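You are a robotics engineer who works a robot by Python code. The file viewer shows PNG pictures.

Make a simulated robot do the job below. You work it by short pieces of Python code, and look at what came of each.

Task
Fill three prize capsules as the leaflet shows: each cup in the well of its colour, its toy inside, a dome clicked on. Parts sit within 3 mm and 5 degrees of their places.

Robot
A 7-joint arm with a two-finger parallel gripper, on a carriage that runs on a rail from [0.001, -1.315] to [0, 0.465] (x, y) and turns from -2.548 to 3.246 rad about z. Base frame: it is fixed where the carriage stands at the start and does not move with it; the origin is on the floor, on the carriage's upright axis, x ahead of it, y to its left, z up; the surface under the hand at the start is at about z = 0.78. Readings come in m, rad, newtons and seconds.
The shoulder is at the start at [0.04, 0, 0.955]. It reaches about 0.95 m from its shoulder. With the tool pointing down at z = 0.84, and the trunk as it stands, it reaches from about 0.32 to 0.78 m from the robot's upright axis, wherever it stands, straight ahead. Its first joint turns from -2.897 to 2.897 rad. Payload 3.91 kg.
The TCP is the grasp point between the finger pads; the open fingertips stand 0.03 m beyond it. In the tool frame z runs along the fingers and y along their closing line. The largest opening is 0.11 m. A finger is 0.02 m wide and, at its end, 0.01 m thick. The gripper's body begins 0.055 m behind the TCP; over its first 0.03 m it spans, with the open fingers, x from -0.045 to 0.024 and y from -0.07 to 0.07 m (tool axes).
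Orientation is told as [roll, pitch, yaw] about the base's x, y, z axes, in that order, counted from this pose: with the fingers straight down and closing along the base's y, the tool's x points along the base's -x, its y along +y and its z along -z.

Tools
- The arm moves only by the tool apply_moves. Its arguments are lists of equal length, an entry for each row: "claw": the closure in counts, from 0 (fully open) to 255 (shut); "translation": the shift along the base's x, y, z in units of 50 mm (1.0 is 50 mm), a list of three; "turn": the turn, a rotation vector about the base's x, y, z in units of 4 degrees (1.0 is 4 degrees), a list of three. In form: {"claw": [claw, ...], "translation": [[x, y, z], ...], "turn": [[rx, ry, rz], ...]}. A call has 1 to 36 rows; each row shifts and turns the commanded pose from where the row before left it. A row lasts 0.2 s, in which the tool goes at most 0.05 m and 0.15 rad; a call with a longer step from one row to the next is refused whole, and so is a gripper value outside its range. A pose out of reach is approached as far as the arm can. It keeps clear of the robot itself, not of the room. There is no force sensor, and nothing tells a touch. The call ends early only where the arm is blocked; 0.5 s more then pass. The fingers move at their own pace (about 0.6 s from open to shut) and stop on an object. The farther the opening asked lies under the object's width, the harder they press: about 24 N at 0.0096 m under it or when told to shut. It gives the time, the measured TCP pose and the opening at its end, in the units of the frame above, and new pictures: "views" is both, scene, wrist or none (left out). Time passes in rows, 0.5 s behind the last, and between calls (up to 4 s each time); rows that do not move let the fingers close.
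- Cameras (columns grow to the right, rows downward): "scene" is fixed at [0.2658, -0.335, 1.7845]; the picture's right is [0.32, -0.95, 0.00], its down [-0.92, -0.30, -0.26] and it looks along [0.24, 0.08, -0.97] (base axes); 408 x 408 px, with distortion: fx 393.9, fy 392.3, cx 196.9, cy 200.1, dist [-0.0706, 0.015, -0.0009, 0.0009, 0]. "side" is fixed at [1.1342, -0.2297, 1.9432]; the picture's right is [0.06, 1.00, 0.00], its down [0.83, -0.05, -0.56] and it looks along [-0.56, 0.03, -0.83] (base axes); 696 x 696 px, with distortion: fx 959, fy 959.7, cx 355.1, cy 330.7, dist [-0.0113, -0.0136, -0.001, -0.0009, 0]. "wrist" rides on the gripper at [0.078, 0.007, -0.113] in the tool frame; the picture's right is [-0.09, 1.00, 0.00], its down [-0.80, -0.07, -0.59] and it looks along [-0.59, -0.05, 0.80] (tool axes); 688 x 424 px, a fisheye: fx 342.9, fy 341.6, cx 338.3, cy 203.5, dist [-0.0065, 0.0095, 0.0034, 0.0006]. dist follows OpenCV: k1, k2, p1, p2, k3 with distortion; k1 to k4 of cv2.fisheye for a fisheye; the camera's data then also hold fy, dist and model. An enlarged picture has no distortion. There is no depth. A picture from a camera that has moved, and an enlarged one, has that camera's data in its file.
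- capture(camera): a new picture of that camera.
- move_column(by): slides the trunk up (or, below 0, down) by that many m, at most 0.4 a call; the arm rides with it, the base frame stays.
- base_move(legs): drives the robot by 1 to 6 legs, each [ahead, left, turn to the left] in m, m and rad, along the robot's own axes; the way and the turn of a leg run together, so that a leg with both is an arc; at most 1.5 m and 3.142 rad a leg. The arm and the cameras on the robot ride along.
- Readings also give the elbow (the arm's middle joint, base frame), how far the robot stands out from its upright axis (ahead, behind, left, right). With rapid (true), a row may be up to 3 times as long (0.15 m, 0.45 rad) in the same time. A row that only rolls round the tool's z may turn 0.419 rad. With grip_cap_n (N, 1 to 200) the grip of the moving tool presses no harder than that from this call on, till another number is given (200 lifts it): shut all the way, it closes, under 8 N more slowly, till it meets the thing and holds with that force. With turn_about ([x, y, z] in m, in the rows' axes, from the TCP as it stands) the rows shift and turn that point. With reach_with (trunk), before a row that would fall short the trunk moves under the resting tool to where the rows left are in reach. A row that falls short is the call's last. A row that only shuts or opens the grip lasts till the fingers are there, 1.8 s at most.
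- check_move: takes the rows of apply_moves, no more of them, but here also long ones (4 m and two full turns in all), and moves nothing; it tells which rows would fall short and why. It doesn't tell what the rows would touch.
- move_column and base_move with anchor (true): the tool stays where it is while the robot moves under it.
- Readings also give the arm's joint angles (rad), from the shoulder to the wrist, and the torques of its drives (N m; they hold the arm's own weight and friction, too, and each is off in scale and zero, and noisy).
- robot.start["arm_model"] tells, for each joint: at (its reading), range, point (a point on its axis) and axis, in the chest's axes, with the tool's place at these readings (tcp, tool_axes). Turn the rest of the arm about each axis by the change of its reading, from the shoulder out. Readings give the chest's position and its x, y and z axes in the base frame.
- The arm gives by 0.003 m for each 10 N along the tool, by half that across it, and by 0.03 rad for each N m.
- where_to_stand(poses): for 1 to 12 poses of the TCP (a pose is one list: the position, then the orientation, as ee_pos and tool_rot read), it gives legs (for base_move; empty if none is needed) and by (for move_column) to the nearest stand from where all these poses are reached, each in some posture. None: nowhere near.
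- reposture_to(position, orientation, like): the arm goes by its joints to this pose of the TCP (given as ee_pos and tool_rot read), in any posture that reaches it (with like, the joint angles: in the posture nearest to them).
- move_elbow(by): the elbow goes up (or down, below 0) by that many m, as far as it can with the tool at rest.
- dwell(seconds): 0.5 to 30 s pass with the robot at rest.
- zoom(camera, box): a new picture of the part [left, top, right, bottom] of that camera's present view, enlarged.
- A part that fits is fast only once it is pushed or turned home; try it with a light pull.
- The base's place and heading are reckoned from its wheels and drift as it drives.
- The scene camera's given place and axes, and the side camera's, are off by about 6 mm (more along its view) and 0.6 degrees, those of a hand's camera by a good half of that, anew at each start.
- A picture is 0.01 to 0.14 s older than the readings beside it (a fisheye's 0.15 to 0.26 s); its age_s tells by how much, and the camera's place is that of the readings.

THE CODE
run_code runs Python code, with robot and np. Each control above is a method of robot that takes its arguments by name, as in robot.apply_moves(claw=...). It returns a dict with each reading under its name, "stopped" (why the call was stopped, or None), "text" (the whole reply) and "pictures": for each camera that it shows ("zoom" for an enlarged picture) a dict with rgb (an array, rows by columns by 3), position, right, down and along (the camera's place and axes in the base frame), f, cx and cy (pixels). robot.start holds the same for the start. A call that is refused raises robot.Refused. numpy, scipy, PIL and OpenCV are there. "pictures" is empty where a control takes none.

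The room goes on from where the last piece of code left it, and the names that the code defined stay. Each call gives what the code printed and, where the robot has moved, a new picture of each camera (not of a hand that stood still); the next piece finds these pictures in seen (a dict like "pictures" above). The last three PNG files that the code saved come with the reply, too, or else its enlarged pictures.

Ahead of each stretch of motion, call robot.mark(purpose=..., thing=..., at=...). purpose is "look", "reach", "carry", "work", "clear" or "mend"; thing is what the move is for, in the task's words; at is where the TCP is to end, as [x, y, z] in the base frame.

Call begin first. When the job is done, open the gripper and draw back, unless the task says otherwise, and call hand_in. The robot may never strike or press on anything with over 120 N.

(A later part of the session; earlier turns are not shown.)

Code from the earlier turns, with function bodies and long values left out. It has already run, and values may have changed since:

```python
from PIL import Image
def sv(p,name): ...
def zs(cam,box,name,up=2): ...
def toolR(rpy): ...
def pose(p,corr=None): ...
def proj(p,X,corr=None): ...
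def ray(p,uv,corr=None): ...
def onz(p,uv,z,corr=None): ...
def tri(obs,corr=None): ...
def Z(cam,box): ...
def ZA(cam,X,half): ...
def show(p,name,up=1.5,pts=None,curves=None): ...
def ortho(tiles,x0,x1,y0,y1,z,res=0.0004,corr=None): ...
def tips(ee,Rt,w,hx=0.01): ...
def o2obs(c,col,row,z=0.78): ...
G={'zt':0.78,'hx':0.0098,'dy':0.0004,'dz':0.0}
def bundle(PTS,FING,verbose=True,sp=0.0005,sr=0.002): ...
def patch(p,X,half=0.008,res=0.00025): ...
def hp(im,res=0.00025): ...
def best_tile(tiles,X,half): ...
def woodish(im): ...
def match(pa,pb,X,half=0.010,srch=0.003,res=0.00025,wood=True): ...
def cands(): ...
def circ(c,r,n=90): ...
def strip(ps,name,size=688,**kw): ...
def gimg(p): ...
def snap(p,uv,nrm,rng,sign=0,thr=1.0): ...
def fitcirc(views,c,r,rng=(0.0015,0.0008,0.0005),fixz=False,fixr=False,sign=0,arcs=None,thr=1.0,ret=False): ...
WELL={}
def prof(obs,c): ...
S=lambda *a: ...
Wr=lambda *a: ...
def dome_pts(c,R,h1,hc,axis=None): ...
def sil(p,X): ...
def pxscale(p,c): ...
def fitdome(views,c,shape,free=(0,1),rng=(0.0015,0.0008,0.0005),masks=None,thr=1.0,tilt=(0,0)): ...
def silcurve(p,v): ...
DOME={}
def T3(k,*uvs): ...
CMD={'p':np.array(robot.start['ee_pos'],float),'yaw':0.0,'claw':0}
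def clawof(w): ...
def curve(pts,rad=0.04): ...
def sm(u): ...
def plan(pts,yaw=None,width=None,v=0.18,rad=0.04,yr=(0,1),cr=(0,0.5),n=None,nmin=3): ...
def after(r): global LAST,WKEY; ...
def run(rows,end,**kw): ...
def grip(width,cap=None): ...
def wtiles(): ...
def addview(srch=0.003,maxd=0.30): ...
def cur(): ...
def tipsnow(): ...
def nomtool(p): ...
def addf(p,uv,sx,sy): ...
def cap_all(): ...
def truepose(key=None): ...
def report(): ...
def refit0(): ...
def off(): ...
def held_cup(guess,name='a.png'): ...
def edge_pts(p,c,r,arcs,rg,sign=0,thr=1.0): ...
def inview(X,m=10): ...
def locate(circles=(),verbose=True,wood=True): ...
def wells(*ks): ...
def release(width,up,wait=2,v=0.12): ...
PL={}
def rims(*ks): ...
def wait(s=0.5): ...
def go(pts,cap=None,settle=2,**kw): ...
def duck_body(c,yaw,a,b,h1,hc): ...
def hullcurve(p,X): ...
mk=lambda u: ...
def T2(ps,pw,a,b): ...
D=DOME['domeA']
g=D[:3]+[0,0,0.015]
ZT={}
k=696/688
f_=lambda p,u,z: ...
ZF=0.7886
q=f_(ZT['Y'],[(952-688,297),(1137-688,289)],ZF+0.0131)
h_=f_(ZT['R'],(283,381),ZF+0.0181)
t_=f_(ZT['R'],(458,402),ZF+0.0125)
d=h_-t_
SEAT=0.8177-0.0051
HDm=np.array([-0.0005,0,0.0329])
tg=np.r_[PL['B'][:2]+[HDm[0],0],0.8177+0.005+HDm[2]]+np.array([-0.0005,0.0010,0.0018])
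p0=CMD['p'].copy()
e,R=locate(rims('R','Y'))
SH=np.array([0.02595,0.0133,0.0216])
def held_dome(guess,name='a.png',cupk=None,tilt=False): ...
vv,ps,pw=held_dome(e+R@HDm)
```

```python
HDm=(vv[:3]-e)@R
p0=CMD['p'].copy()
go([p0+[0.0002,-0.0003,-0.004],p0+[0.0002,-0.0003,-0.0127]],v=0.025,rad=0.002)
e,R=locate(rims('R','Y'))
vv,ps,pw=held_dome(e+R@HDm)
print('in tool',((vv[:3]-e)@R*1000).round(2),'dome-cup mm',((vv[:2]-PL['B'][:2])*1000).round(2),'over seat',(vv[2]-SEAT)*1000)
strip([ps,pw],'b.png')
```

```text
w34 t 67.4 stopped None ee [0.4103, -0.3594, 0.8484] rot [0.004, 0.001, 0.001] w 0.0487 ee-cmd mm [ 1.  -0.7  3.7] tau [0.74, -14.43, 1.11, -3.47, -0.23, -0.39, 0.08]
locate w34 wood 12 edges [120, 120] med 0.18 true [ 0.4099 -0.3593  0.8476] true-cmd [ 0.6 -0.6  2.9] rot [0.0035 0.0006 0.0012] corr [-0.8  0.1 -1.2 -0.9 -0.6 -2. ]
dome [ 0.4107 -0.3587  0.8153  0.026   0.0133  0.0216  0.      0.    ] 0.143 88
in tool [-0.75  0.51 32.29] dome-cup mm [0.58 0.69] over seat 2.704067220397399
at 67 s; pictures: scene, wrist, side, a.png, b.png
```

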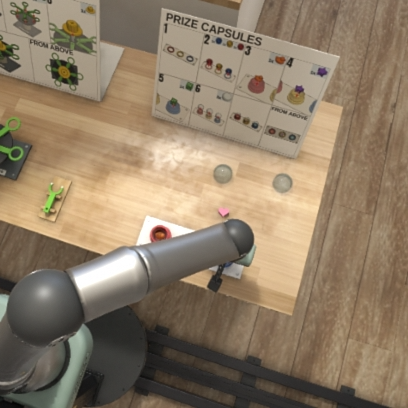

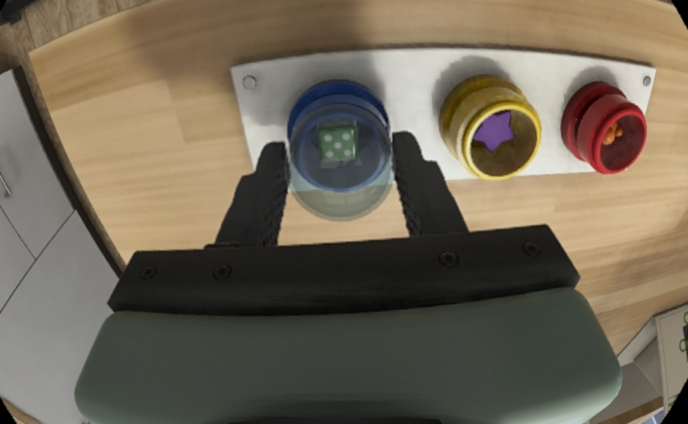

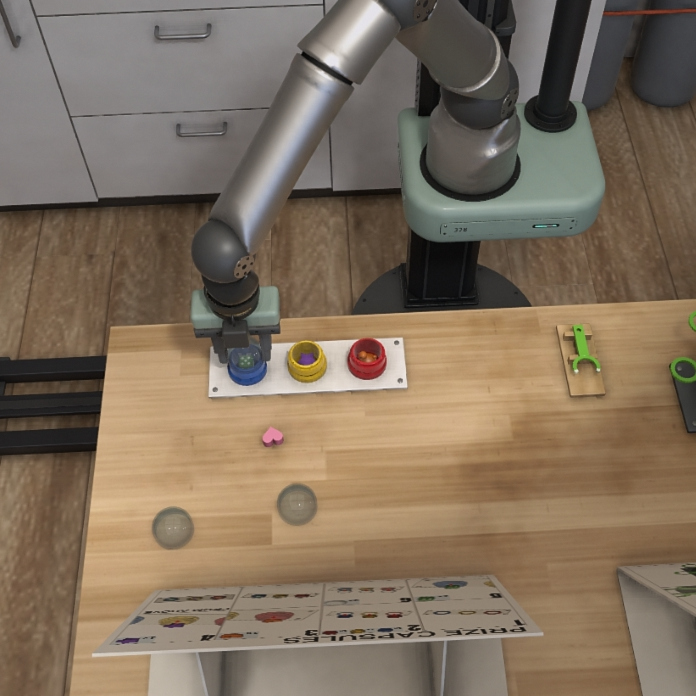

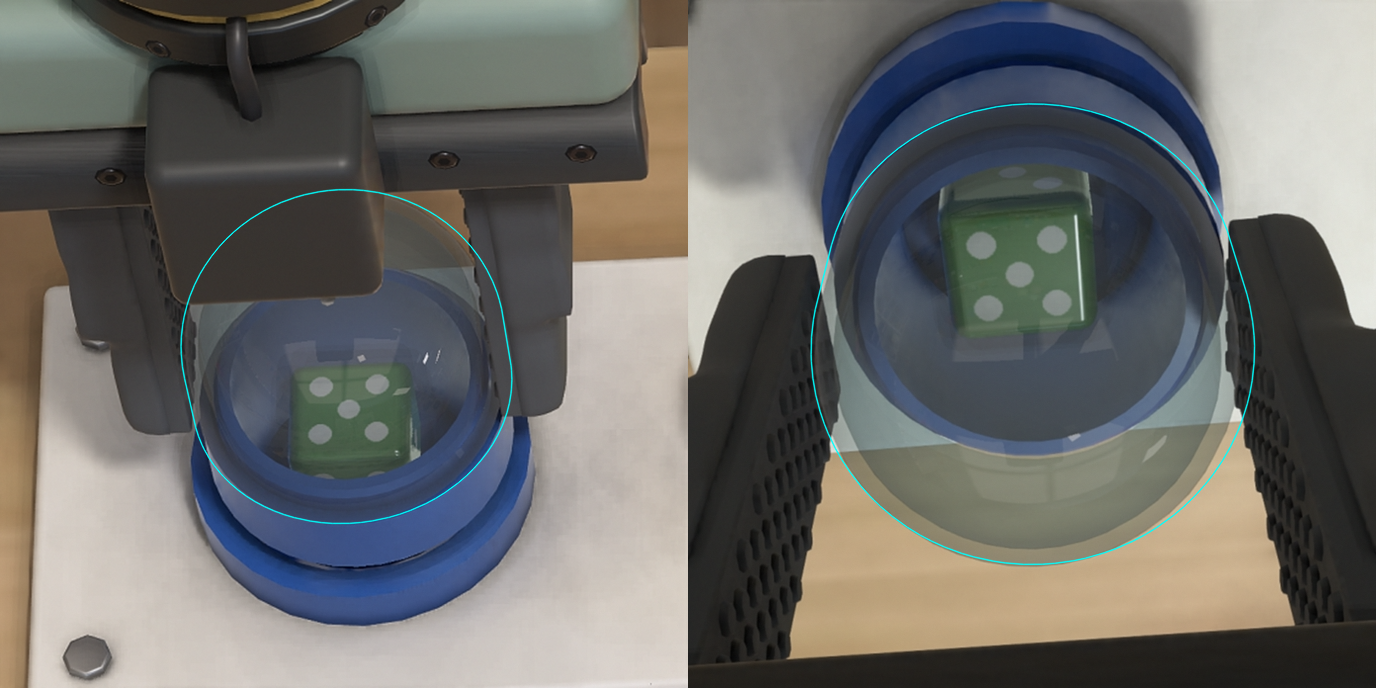

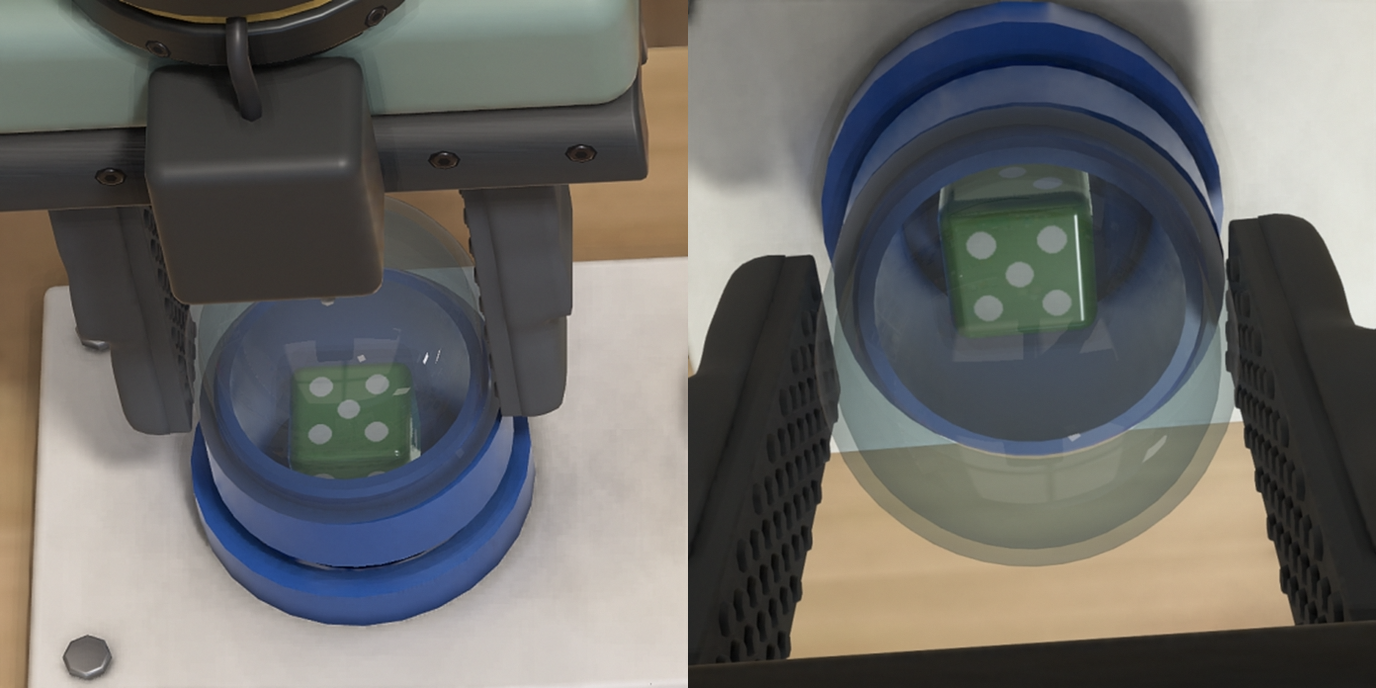

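```python
cv_=fitcirc([ps,pw],PL['B'][:3],0.0194,sign=0,rng=(0.0008,0.0005),fixr=True); print('cup rim',cv_,'dome-cup',((vv[:2]-cv_[0][:2])*1000).round(2))
if np.linalg.norm(vv[:2]-cv_[0][:2])<0.0012:
    robot.mark(purpose="work",thing="dome",at=[float(e[0]),float(e[1]),float(SEAT+HDm[2])])
    go([CMD['p']+[-0.0003,-0.0002,-0.004]],v=0.01)
    e,R=locate(rims('R','Y'))
    vv,ps,pw=held_dome(e+R@HDm)
    print('in tool',((vv[:3]-e)@R*1000).round(2),'dome-cup mm',((vv[:2]-PL['B'][:2])*1000).round(2),'over seat',(vv[2]-SEAT)*1000)
    strip([ps,pw],'b.png')
```

```text
cup rim (array([ 0.41031678, -0.35880092,  0.81774704,  0.01944713]), np.float64(0.03483730970699553), 227) dome-cup [0.36 0.09]
w35 t 68.5 stopped None ee [0.4106, -0.3603, 0.8466] rot [0.001, -0.002, 0.004] w 0.0487 ee-cmd mm [ 1.6 -1.4  5.9] tau [1.23, -12.63, 0.35, -3.57, -0.36, -0.83, 0.24]
locate w35 wood 12 edges [120, 120] med 0.17 true [ 0.4102 -0.3594  0.8456] true-cmd [ 1.2 -0.5  4.9] rot [ 0.0022 -0.0009  0.0042] corr [ 0.5  0.1 -0.2 -0.2  2.2  0.8]
dome [ 0.4111 -0.3596  0.8137  0.026   0.0133  0.0216  0.      0.    ] 0.116 86
in tool [-0.8  -0.29 31.91] dome-cup mm [ 0.96 -0.25] over seat 1.09512039467774
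at 69 s; pictures: scene, wrist, side, a.png, b.png
```

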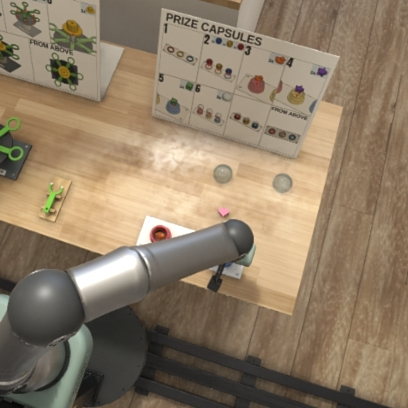

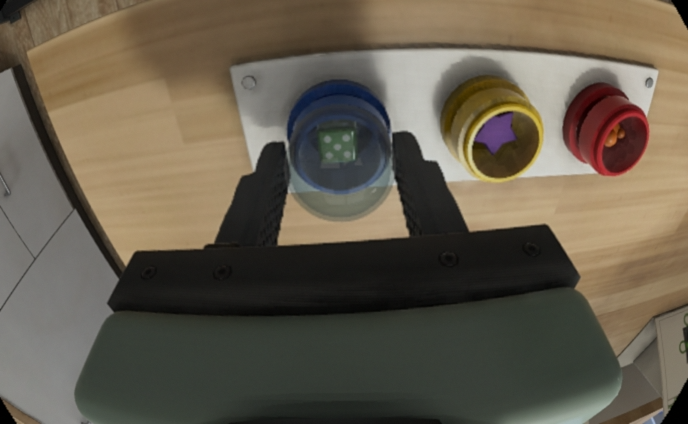

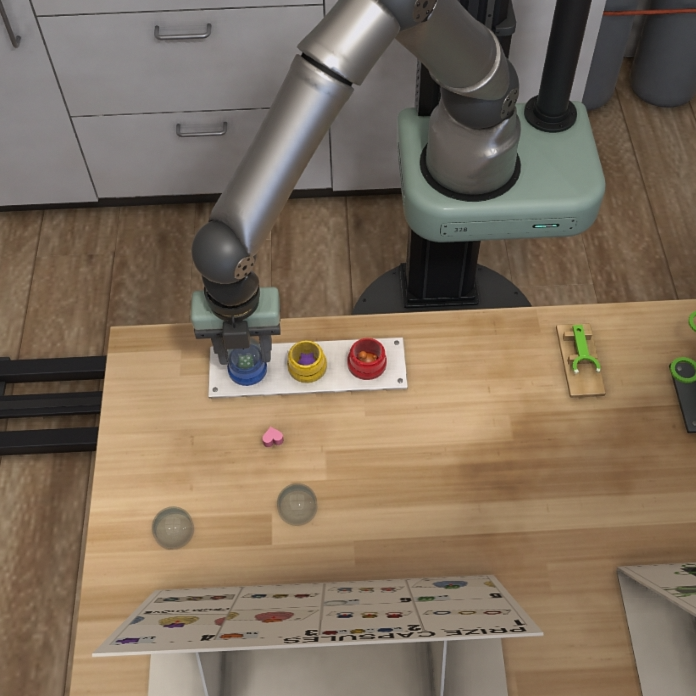

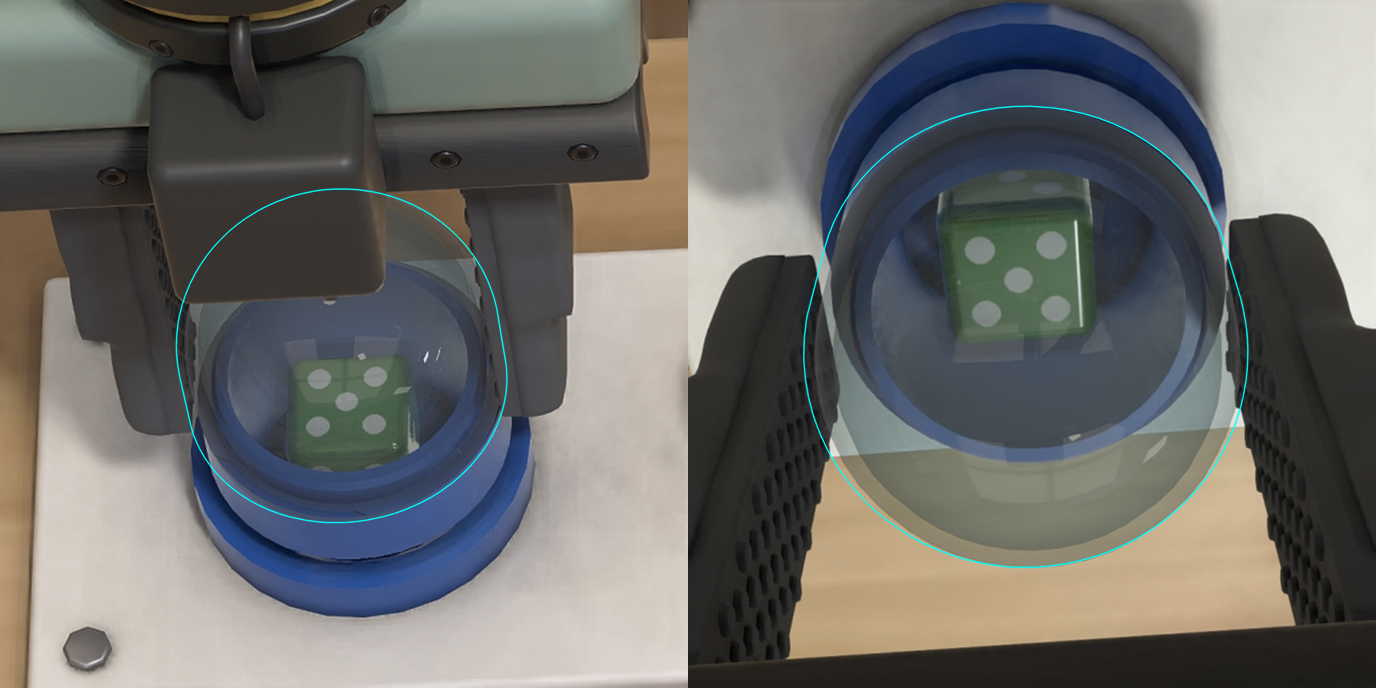

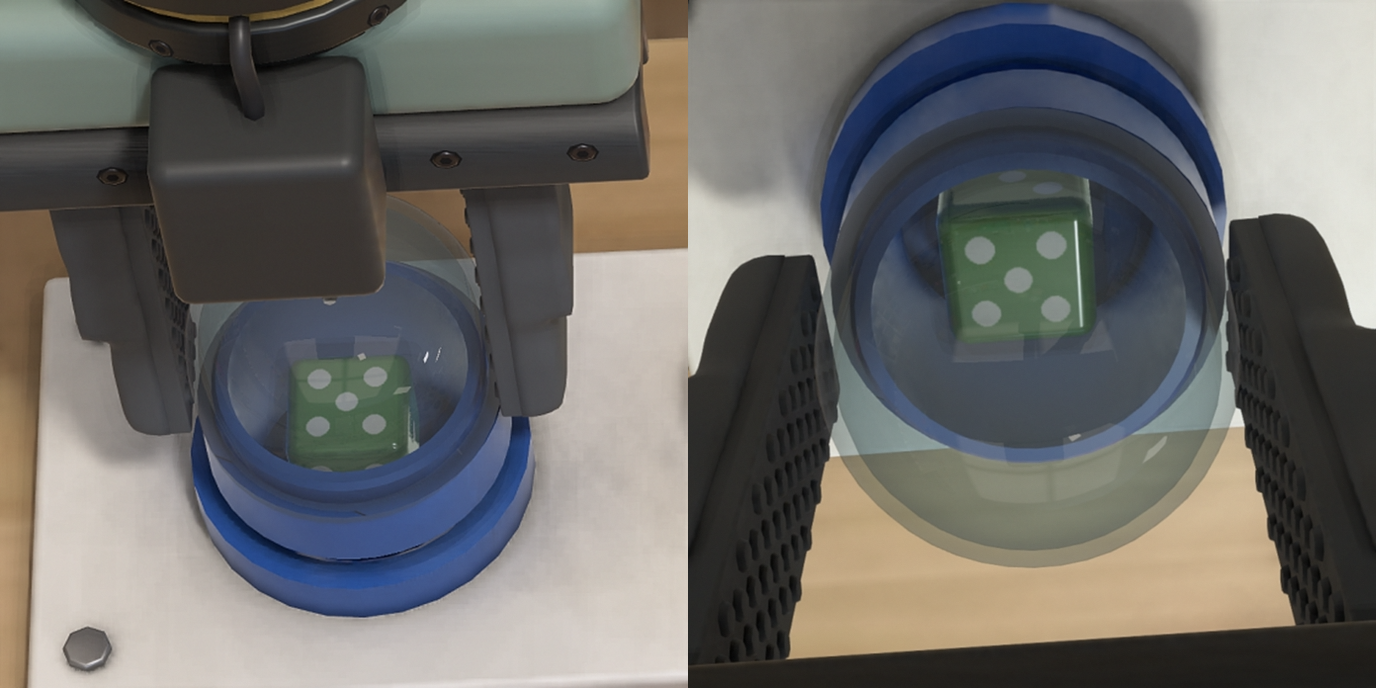

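```python
cv_=fitcirc([ps,pw],PL['B'][:3],0.0194,sign=0,rng=(0.0008,0.0005),fixr=True); print('cup rim',cv_)
c=cv_[0][:3]
p1=ZA('side',np.r_[c[0]+0.02,c[1],SEAT],22); p2=ZA('wrist',np.r_[c[0]-0.018,c[1],SEAT],45)
strip([p1,p2],'a.png')
strip([p1,p2],'b.png',curves=[circ(np.r_[c[:2],SEAT],0.0248),circ(np.r_[c[:2],SEAT],0.02595)])
```

```text
cup rim (array([ 0.41049211, -0.35915398,  0.81770675,  0.01940103]), np.float64(0.04236819461166108), 225)
at 69 s; pictures: a.png, b.png
```

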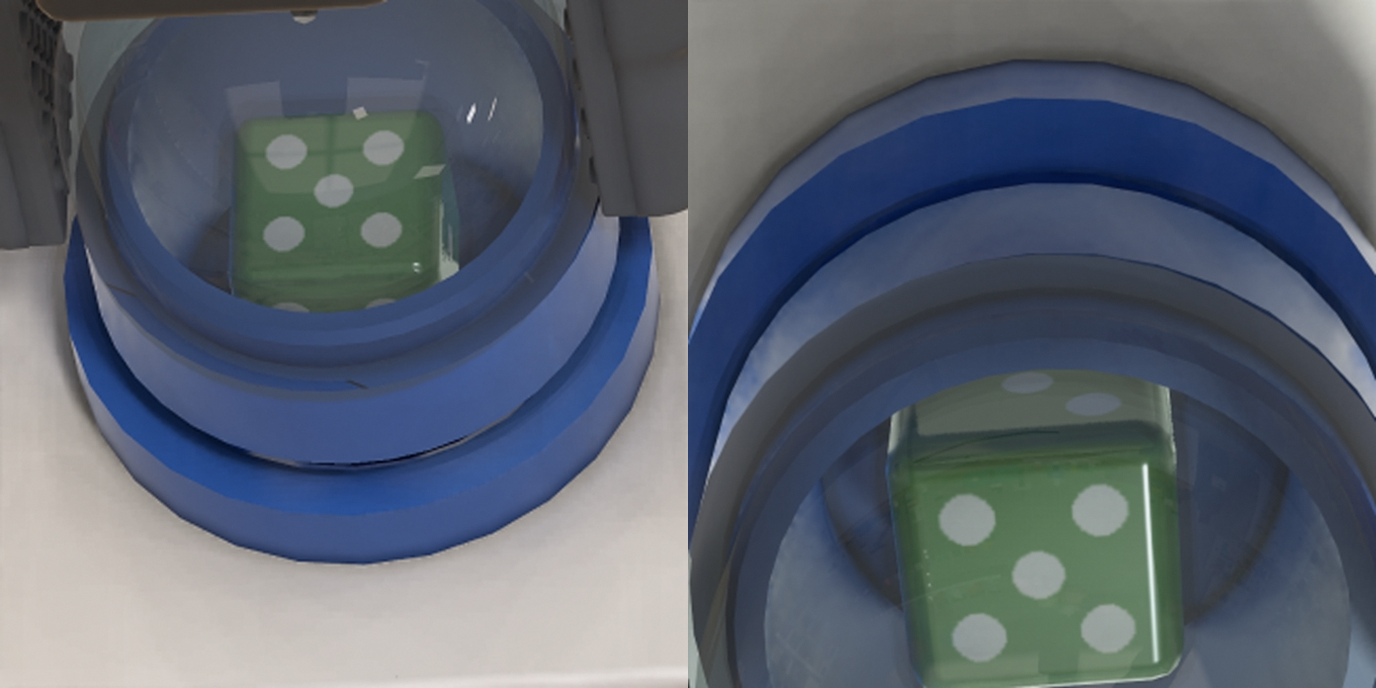

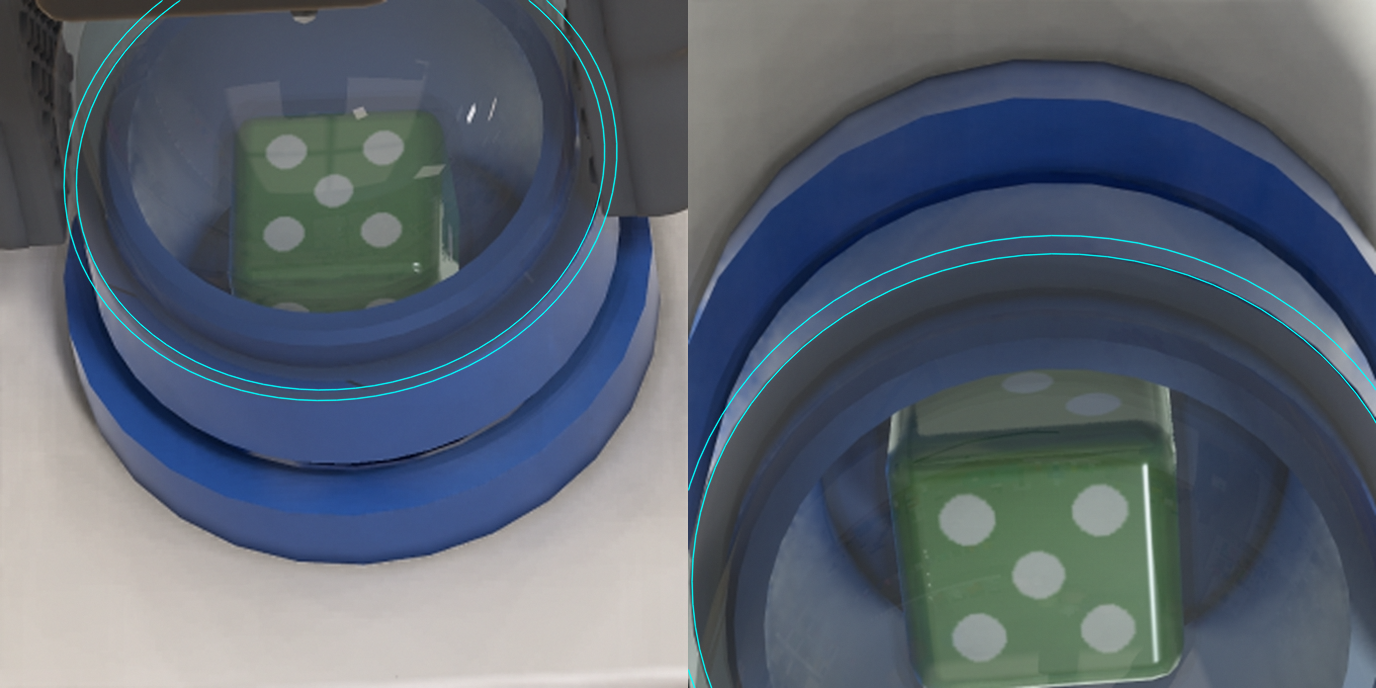

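```python
def dome_state(k,name='b.png',others=('R','Y')):
    e,R=locate(rims(*others))
    vv,ps,pw=held_dome(e+R@HDm)
    cv_=fitcirc([ps,pw],PL[k][:3],0.0194,sign=0,rng=(0.0012,0.0008,0.0005),fixr=True)[0]
    print('in tool',((vv[:3]-e)@R*1000).round(2),'cup rim',cv_.round(4),'dome-cup mm',((vv[:2]-cv_[:2])*1000).round(2),'over shoulder',round((vv[2]-cv_[2]+0.0051)*1000,2))
    c=cv_[:3]-[0,0,0.0051]
    p1=ZA('side',c+[0.02,0,0],22); p2=ZA('wrist',c-[0.018,0,0],45)
    strip([p1,p2],name)
    return e,R,vv,cv_
go([CMD['p']+[-0.0003,0,-0.003]],v=0.01)
e,R,vv,cv_=dome_state('B')
```

```text
w36 t 69.6 stopped None ee [0.41, -0.3599, 0.8443] rot [-0.003, -0.003, 0.003] w 0.0484 ee-cmd mm [ 1.3 -1.   6.6] tau [0.44, -10.0, 1.36, -1.61, 0.05, -0.78, 0.18]
locate w36 wood 12 edges [120, 120] med 0.18 true [ 0.4098 -0.3593  0.844 ] true-cmd [ 1.1 -0.4  6.3] rot [-0.0025 -0.002   0.0026] corr [-0.9 -1.1 -1.  -0.9 -1.5 -0.8]
dome [ 0.4106 -0.36    0.8128  0.026   0.0133  0.0216  0.      0.    ] 0.093 83
in tool [-0.77 -0.62 31.2 ] cup rim [ 0.4106 -0.3593  0.8177  0.0194] dome-cup mm [ 0.02 -0.67] over shoulder 0.22
at 70 s; pictures: scene, wrist, side, a.png, b.png
```

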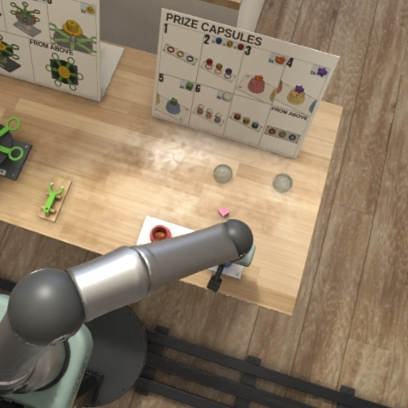

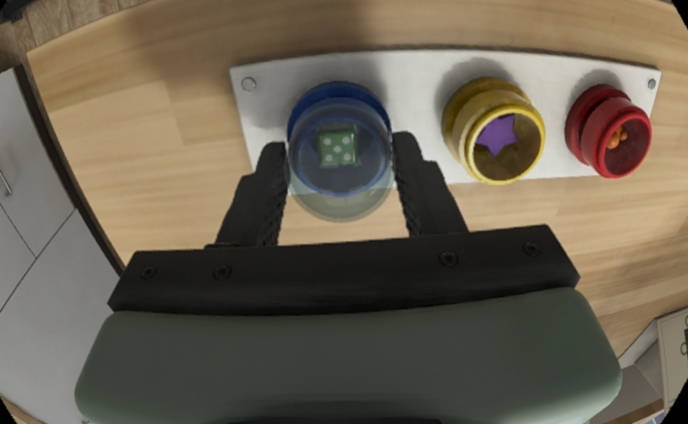

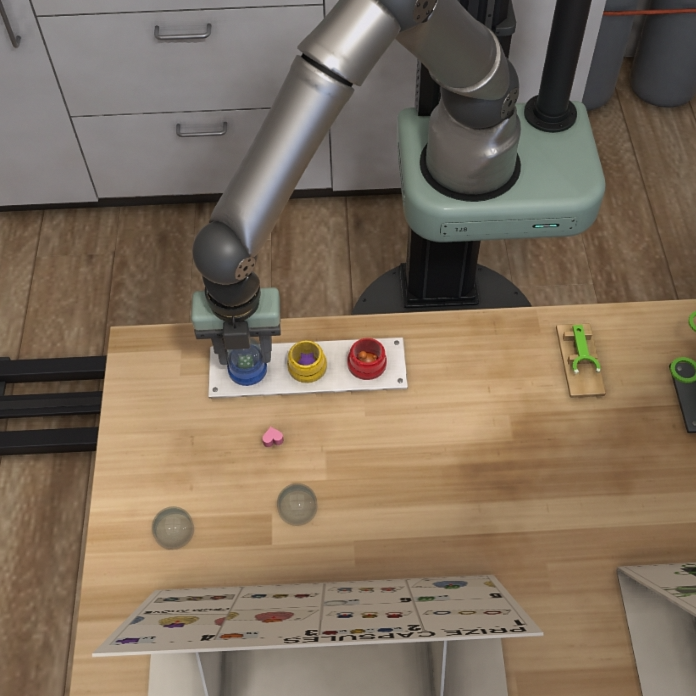

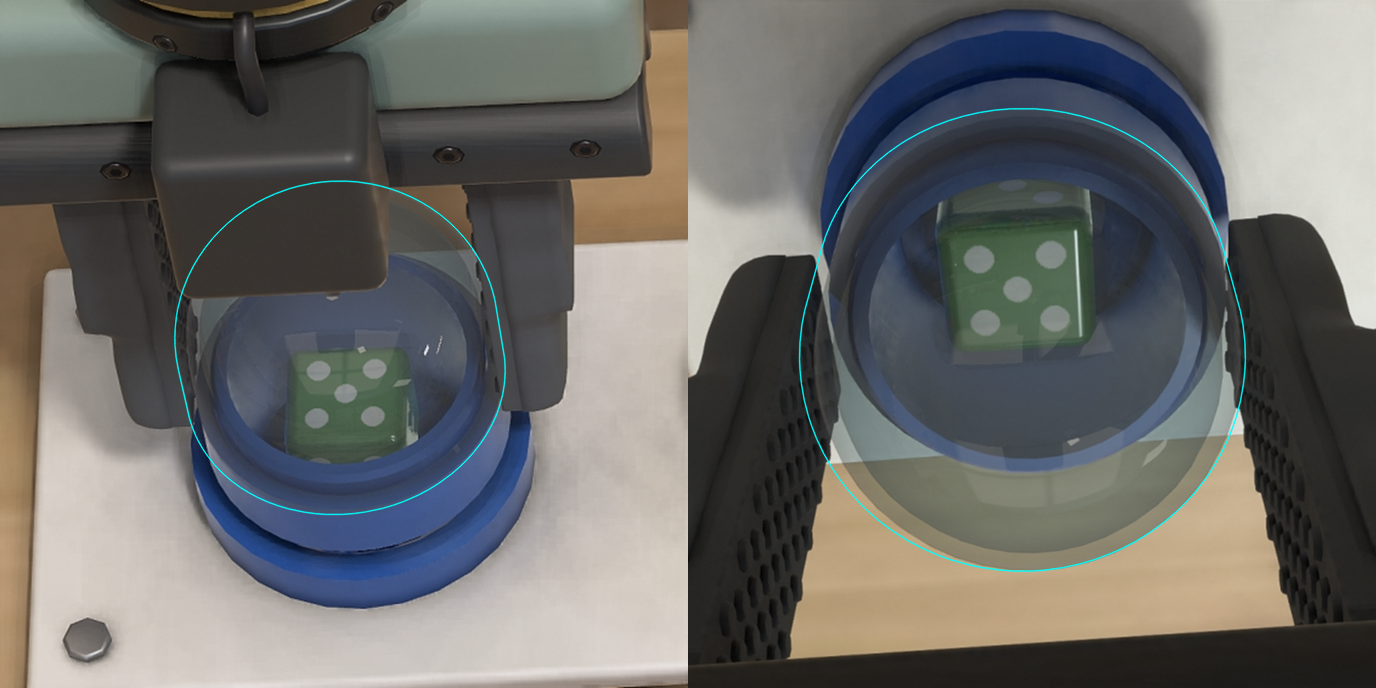

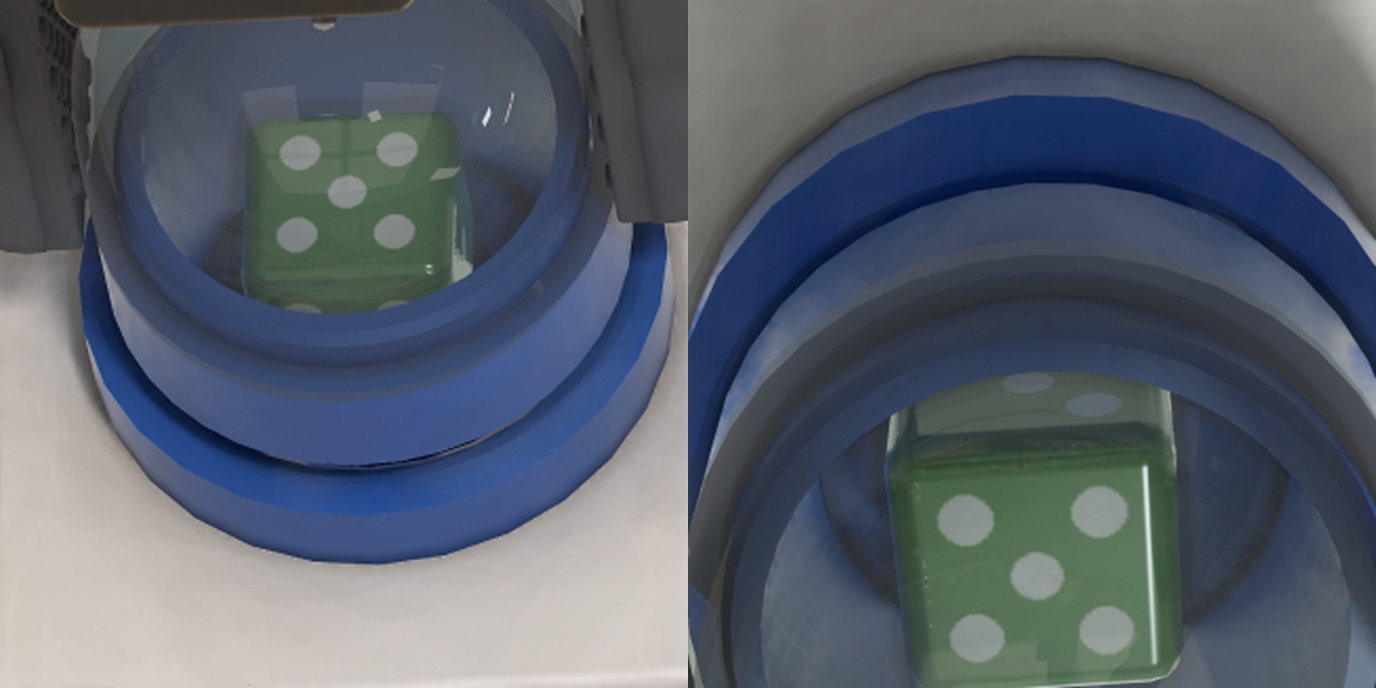

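```python
HDm=np.array([-0.0008,0,0.0313])
go([CMD['p']+[0.0003,0,0.0102]],v=0.025)
PL['B'][:3]=cv_[:3]+[0,0,0.002]
e,R,vv,cv_=dome_state('B')
print('cup lifted mm',(cv_[2]-0.8177)*1000)
```

```text
w37 t 70.8 stopped None ee [0.4098, -0.3585, 0.8479] rot [0.0, 0.003, -0.001] w 0.0481 ee-cmd mm [0.8 0.4 0. ] tau [0.39, -19.6, 1.2, -6.36, 0.05, -0.09, 0.15]
locate w37 wood 12 edges [120, 120] med 0.2 true [ 0.4097 -0.3595  0.8462] true-cmd [ 0.7 -0.6 -1.7] rot [-0.0001  0.0032  0.0001] corr [ 0.7  0.4 -2.1  0.3 -0.1 -1.1]
dome [ 0.4102 -0.3588  0.8153  0.026   0.0133  0.0216  0.      0.    ] 0.096 87
in tool [-0.62  0.71 30.88] cup rim [ 0.4103 -0.3595  0.82    0.0194] dome-cup mm [-0.03  0.7 ] over shoulder 0.36
cup lifted mm 2.348323821018128
at 71 s; pictures: scene, wrist, side, a.png, b.png
```

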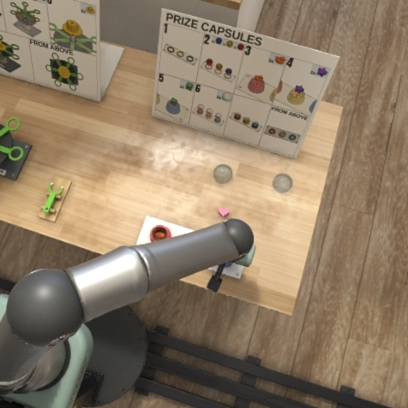

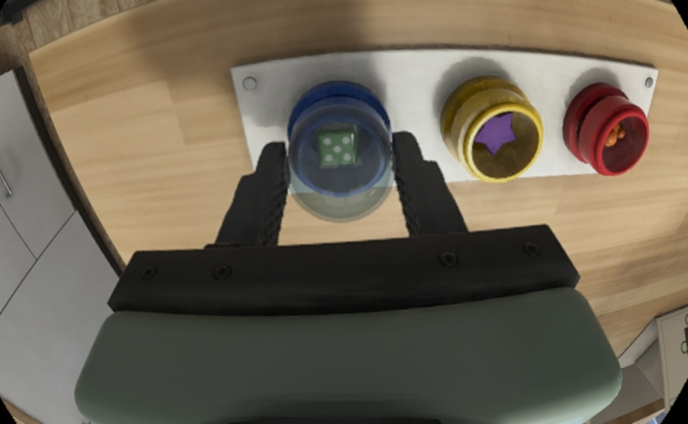

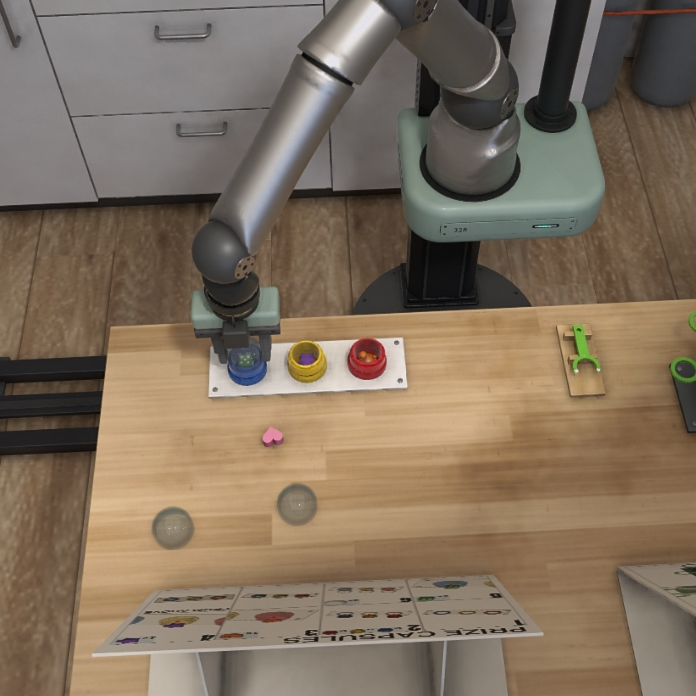

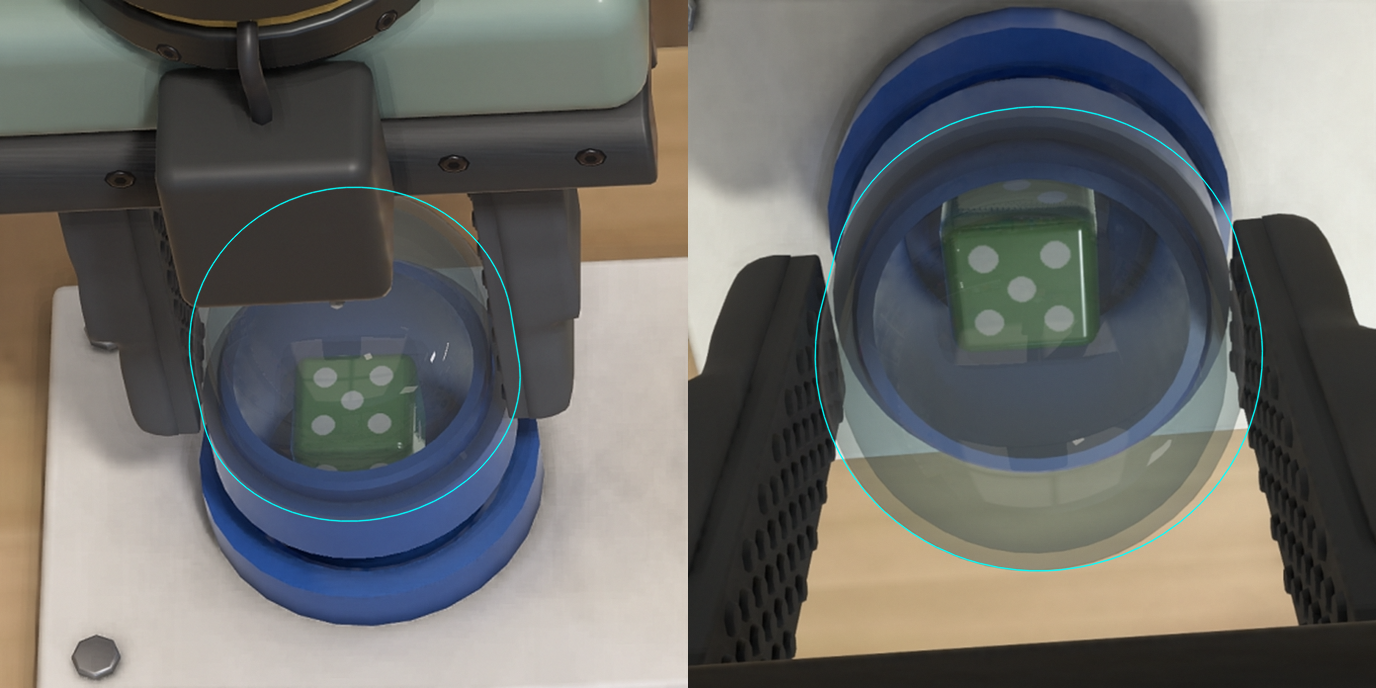

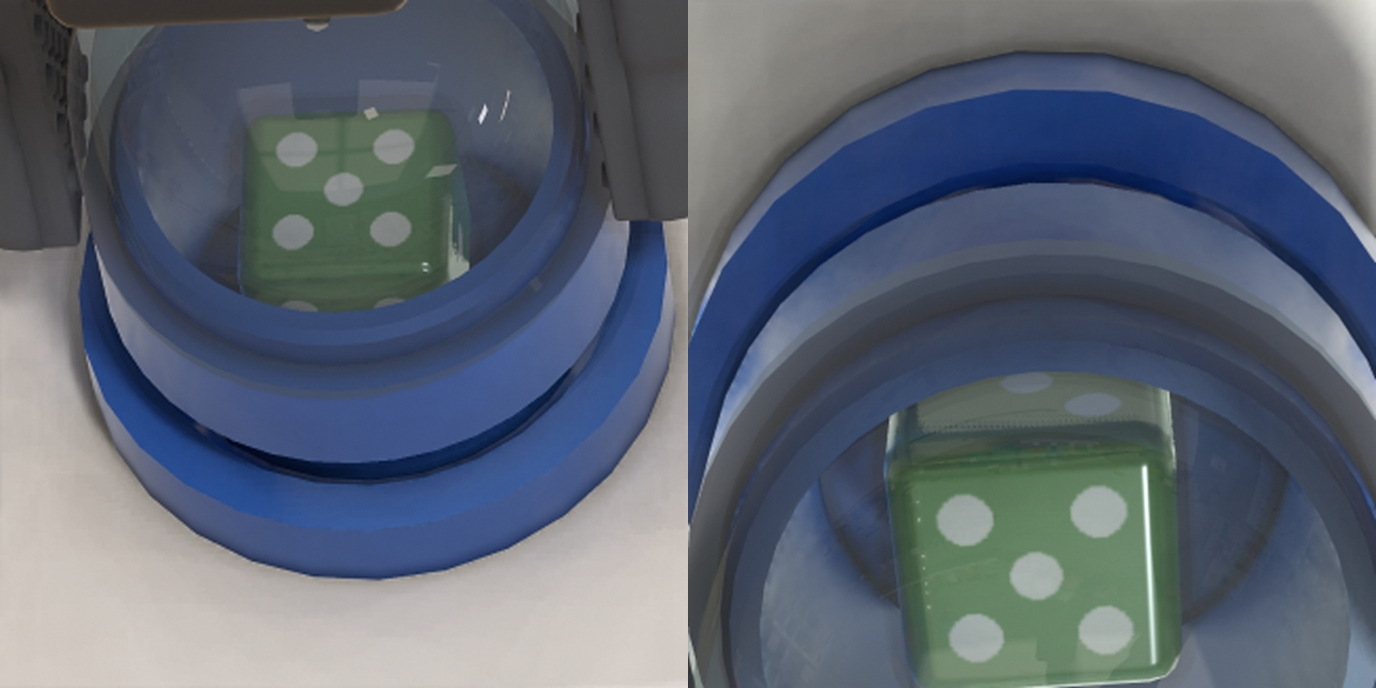

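```python
go([CMD['p']+[-0.0008,0,-0.0029]],v=0.02,settle=0)
robot.mark(purpose="clear",thing="dome",at=[float(x) for x in CMD['p']+[0,0,0.038]])
release(0.068,0.038)
D=DOME['domeB']
tg=np.r_[D[:2],G['zt']+0.0025+0.03]+np.array([-0.0005,0.0013,0.0015])
robot.mark(purpose="reach",thing="dome",at=[float(x) for x in tg])
go([[tg[0],tg[1],CMD['p'][2]],tg],v=0.2,rad=0.03,width=0.072,cr=(0.1,0.5))
e,R=locate()
print('dome base in tool',((D[:3]-e)@R*1000).round(2))
g=D[:3]+[0,0,0.015]; ps=ZA('side',g,40); pw=ZA('wrist',g,85)
Image.fromarray(np.hstack([show(p,None,688/p['rgb'].shape[0],pts=tipsnow(),curves=[silcurve(p,D)]) for p in (ps,pw)])).save('a.png')
def capsule(k,name='b.png',cams=('side','scene')):
    g=np.r_[WELL['w'+k][:2],0.8177]
    vs=[ZA(c,g+[0,0,0.003],{'side':30,'scene':16,'wrist':60}[c]) for c in cams]
    cv_,er,n=fitcirc(vs,g,0.0194,sign=0,rng=(0.0014,0.0008,0.0005),fixr=True,fixz=len(vs)==1)
    vv,er2,n2=fitdome(vs,cv_[:3]-[0,0,0.0051],SH,free=(0,1,2) if len(vs)>1 else (1,2),rng=(0.0006,0.0004),thr=0.5)
    print(k,'rim',cv_.round(4),'to well mm',((cv_[:2]-g[:2])*1000).round(2),round(er,3),'| dome-cup mm',((vv[:2]-cv_[:2])*1000).round(2),'over shoulder',round((vv[2]-cv_[2]+0.0051)*1000,2),round(er2,3))
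    if name: Image.fromarray(np.hstack([show(p,None,688/p['rgb'].shape[0],curves=[silcurve(p,vv),circ(cv_[:3],cv_[3])]) for p in vs])).save(name)
    return cv_,vv,vs
PL['B']=capsule('B')[0]
```

```text
w38 t 71.7 stopped None ee [0.4091, -0.3608, 0.8452] rot [0.0, 0.003, -0.001] w 0.0481 ee-cmd mm [ 0.9 -1.9  0.2] tau [-0.01, -19.65, 1.51, -6.33, -0.01, -0.15, 0.2]
w39 t 73.4 stopped None ee [0.4094, -0.3616, 0.8828] rot [0.001, 0.005, -0.001] w 0.0674 ee-cmd mm [ 1.2 -2.7 -0.2] tau [0.16, -18.96, 1.38, -6.98, -0.05, -0.02, 0.12]
w40 t 75.8 stopped None ee [0.6236, -0.2923, 0.8127] rot [0.001, 0.005, -0.001] w 0.0714 ee-cmd mm [ 1.9 -1.3 -0.2] tau [0.16, -25.53, 1.18, -7.02, 0.0, -0.14, 0.11]
locate w40 wood 20 edges [] med 0.23 true [ 0.6222 -0.2921  0.8127] true-cmd [ 0.5 -1.1 -0.2] rot [ 0.0004  0.0025 -0.0006] corr [ 0.2 -0.8  0.1  0.3 -0.4 -1.8]
dome base in tool [-0.05 -0.21 33.75]
B rim [ 0.409  -0.3603  0.8177  0.0194] to well mm [-0.44 -0.73] 0.07 | dome-cup mm [-0.1  -0.01] over shoulder 0.13 0.074
at 76 s; pictures: scene, wrist, side, a.png, b.png
```

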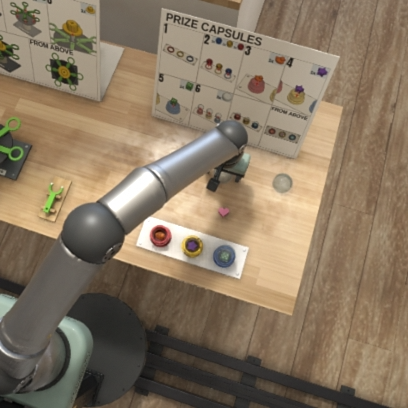

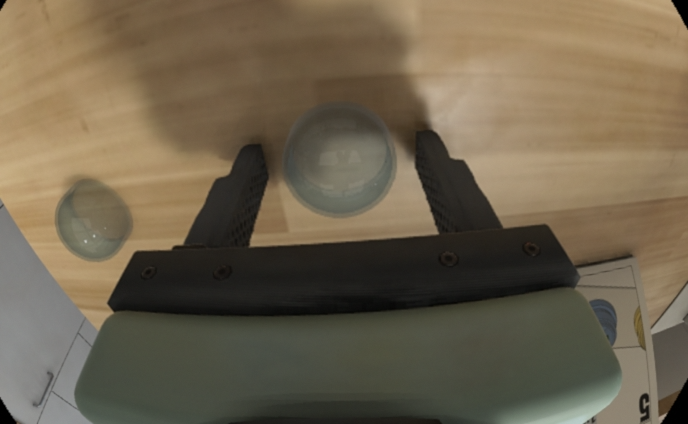

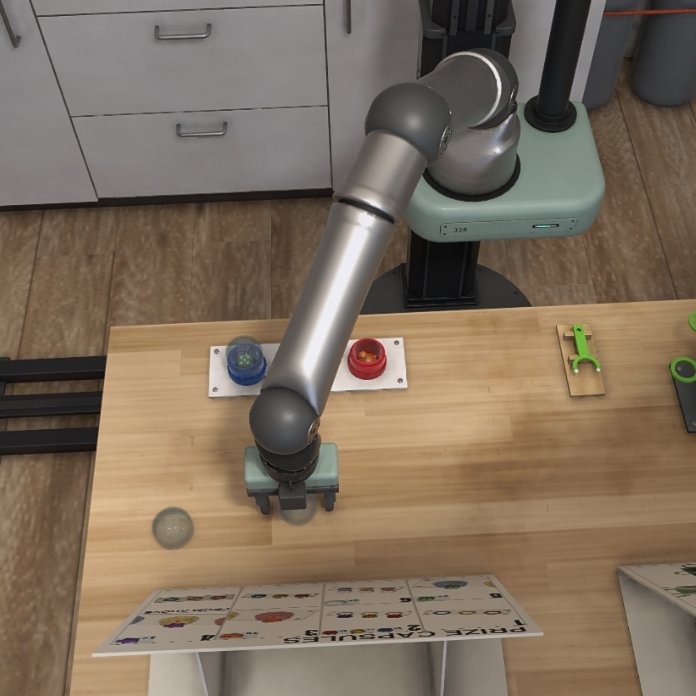

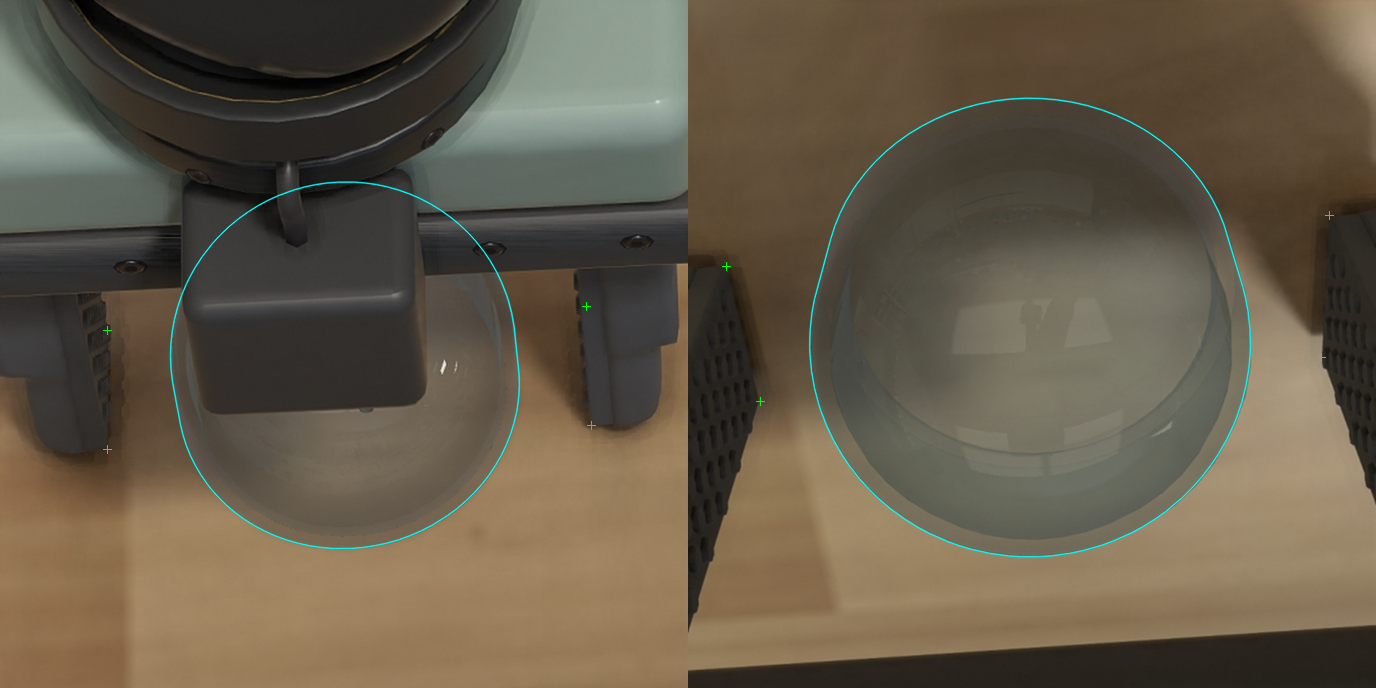

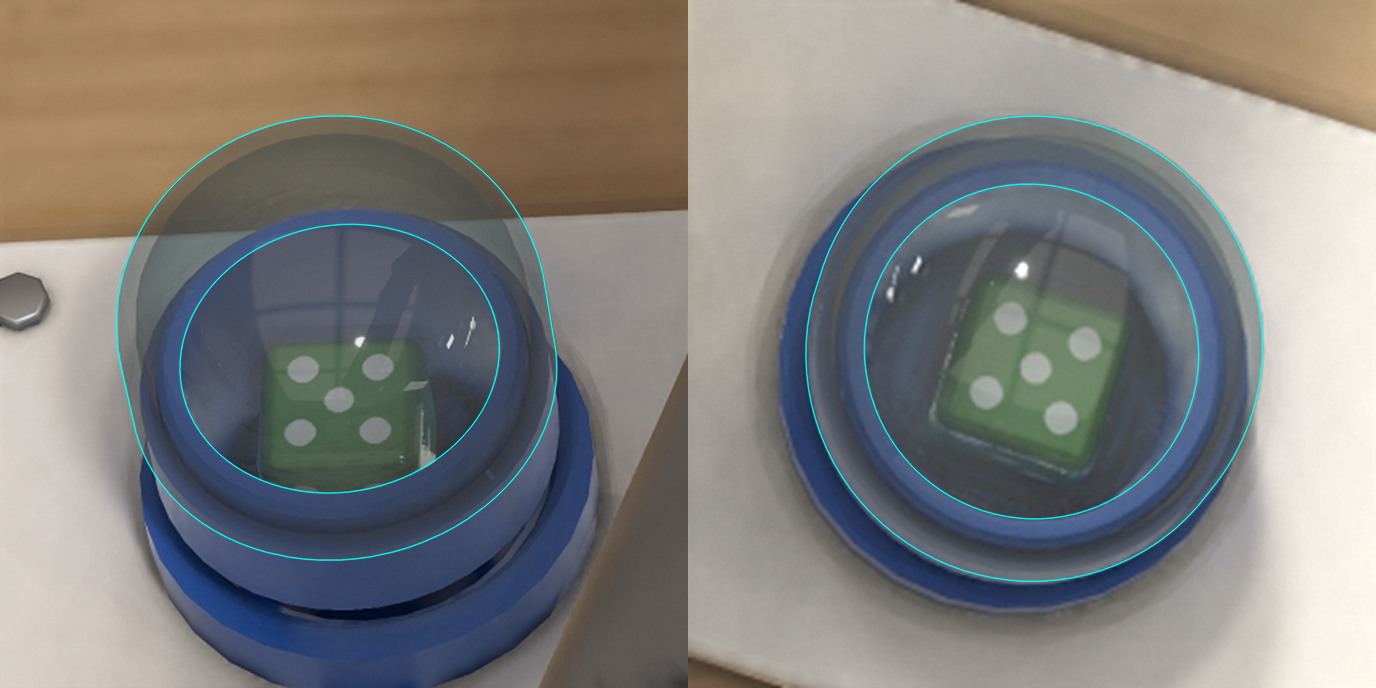

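```python
HDm=np.array([-0.0002,0,0.0333])
grip(0.0,cap=24)
tg=np.r_[PL['Y'][:2]+[HDm[0],0],0.8177+0.004+HDm[2]]+np.array([-0.0003,0.0009,0.0014])
robot.mark(purpose="carry",thing="dome",at=[float(tg[0]),float(tg[1]),float(SEAT+HDm[2])])
p0=CMD['p'].copy()
go([[p0[0],p0[1],0.878],[tg[0],tg[1],0.878],tg],v=0.18,rad=[0.035,0.02])
def held_dome(guess,name='a.png'):
    g=guess+[0,0,0.012]; ps=ZA('side',g,40); pw=ZA('wrist',g,85)
    mS=lambda uv,a:(a>35)&(a<145)
    mW=lambda uv,a:((a>25)&(a<155))|((a>225)&(a<315))
    vv,er,n=fitdome([ps,pw],guess,SH,free=(0,1,2),masks=[mS,mW],rng=(0.0008,0.0005,0.0003,0.0003),thr=0.5)
    print('dome',vv[:3].round(4),round(er,3),n)
    Image.fromarray(np.hstack([show(p,None,688/p['rgb'].shape[0],curves=[silcurve(p,vv)]) for p in (ps,pw)])).save(name)
    return vv,ps,pw
e,R,vv,cv_=dome_state('Y',others=('R','B'))
```

```text
w41 t 76.9 stopped None ee [0.6236, -0.2923, 0.8127] rot [0.0, 0.003, -0.001] w 0.0491 ee-cmd mm [ 1.9 -1.3 -0.2] tau [0.53, -25.69, 1.3, -7.32, -0.01, -0.11, 0.13]
w42 t 79.6 stopped None ee [0.4103, -0.2767, 0.8569] rot [0.0, 0.005, -0.001] w 0.0491 ee-cmd mm [ 1.4 -2.3  0.5] tau [-0.03, -17.42, 1.14, -6.33, 0.0, 0.01, 0.17]
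locate w42 wood 22 edges [119, 105] med 0.31 true [ 0.4094 -0.2764  0.8549] true-cmd [ 0.4 -2.  -1.5] rot [ 0.0004  0.0007 -0.0004] corr [ 0.3  0.7 -2.   1.2 -3.4 -0.7]
dome [ 0.4095 -0.2767  0.822 ] 0.073 79
in tool [-0.11 -0.37 32.87] cup rim [ 0.4094 -0.2753  0.8178  0.0195] dome-cup mm [ 0.06 -1.43] over shoulder 9.33
at 80 s; pictures: scene, wrist, side, a.png, b.png
```

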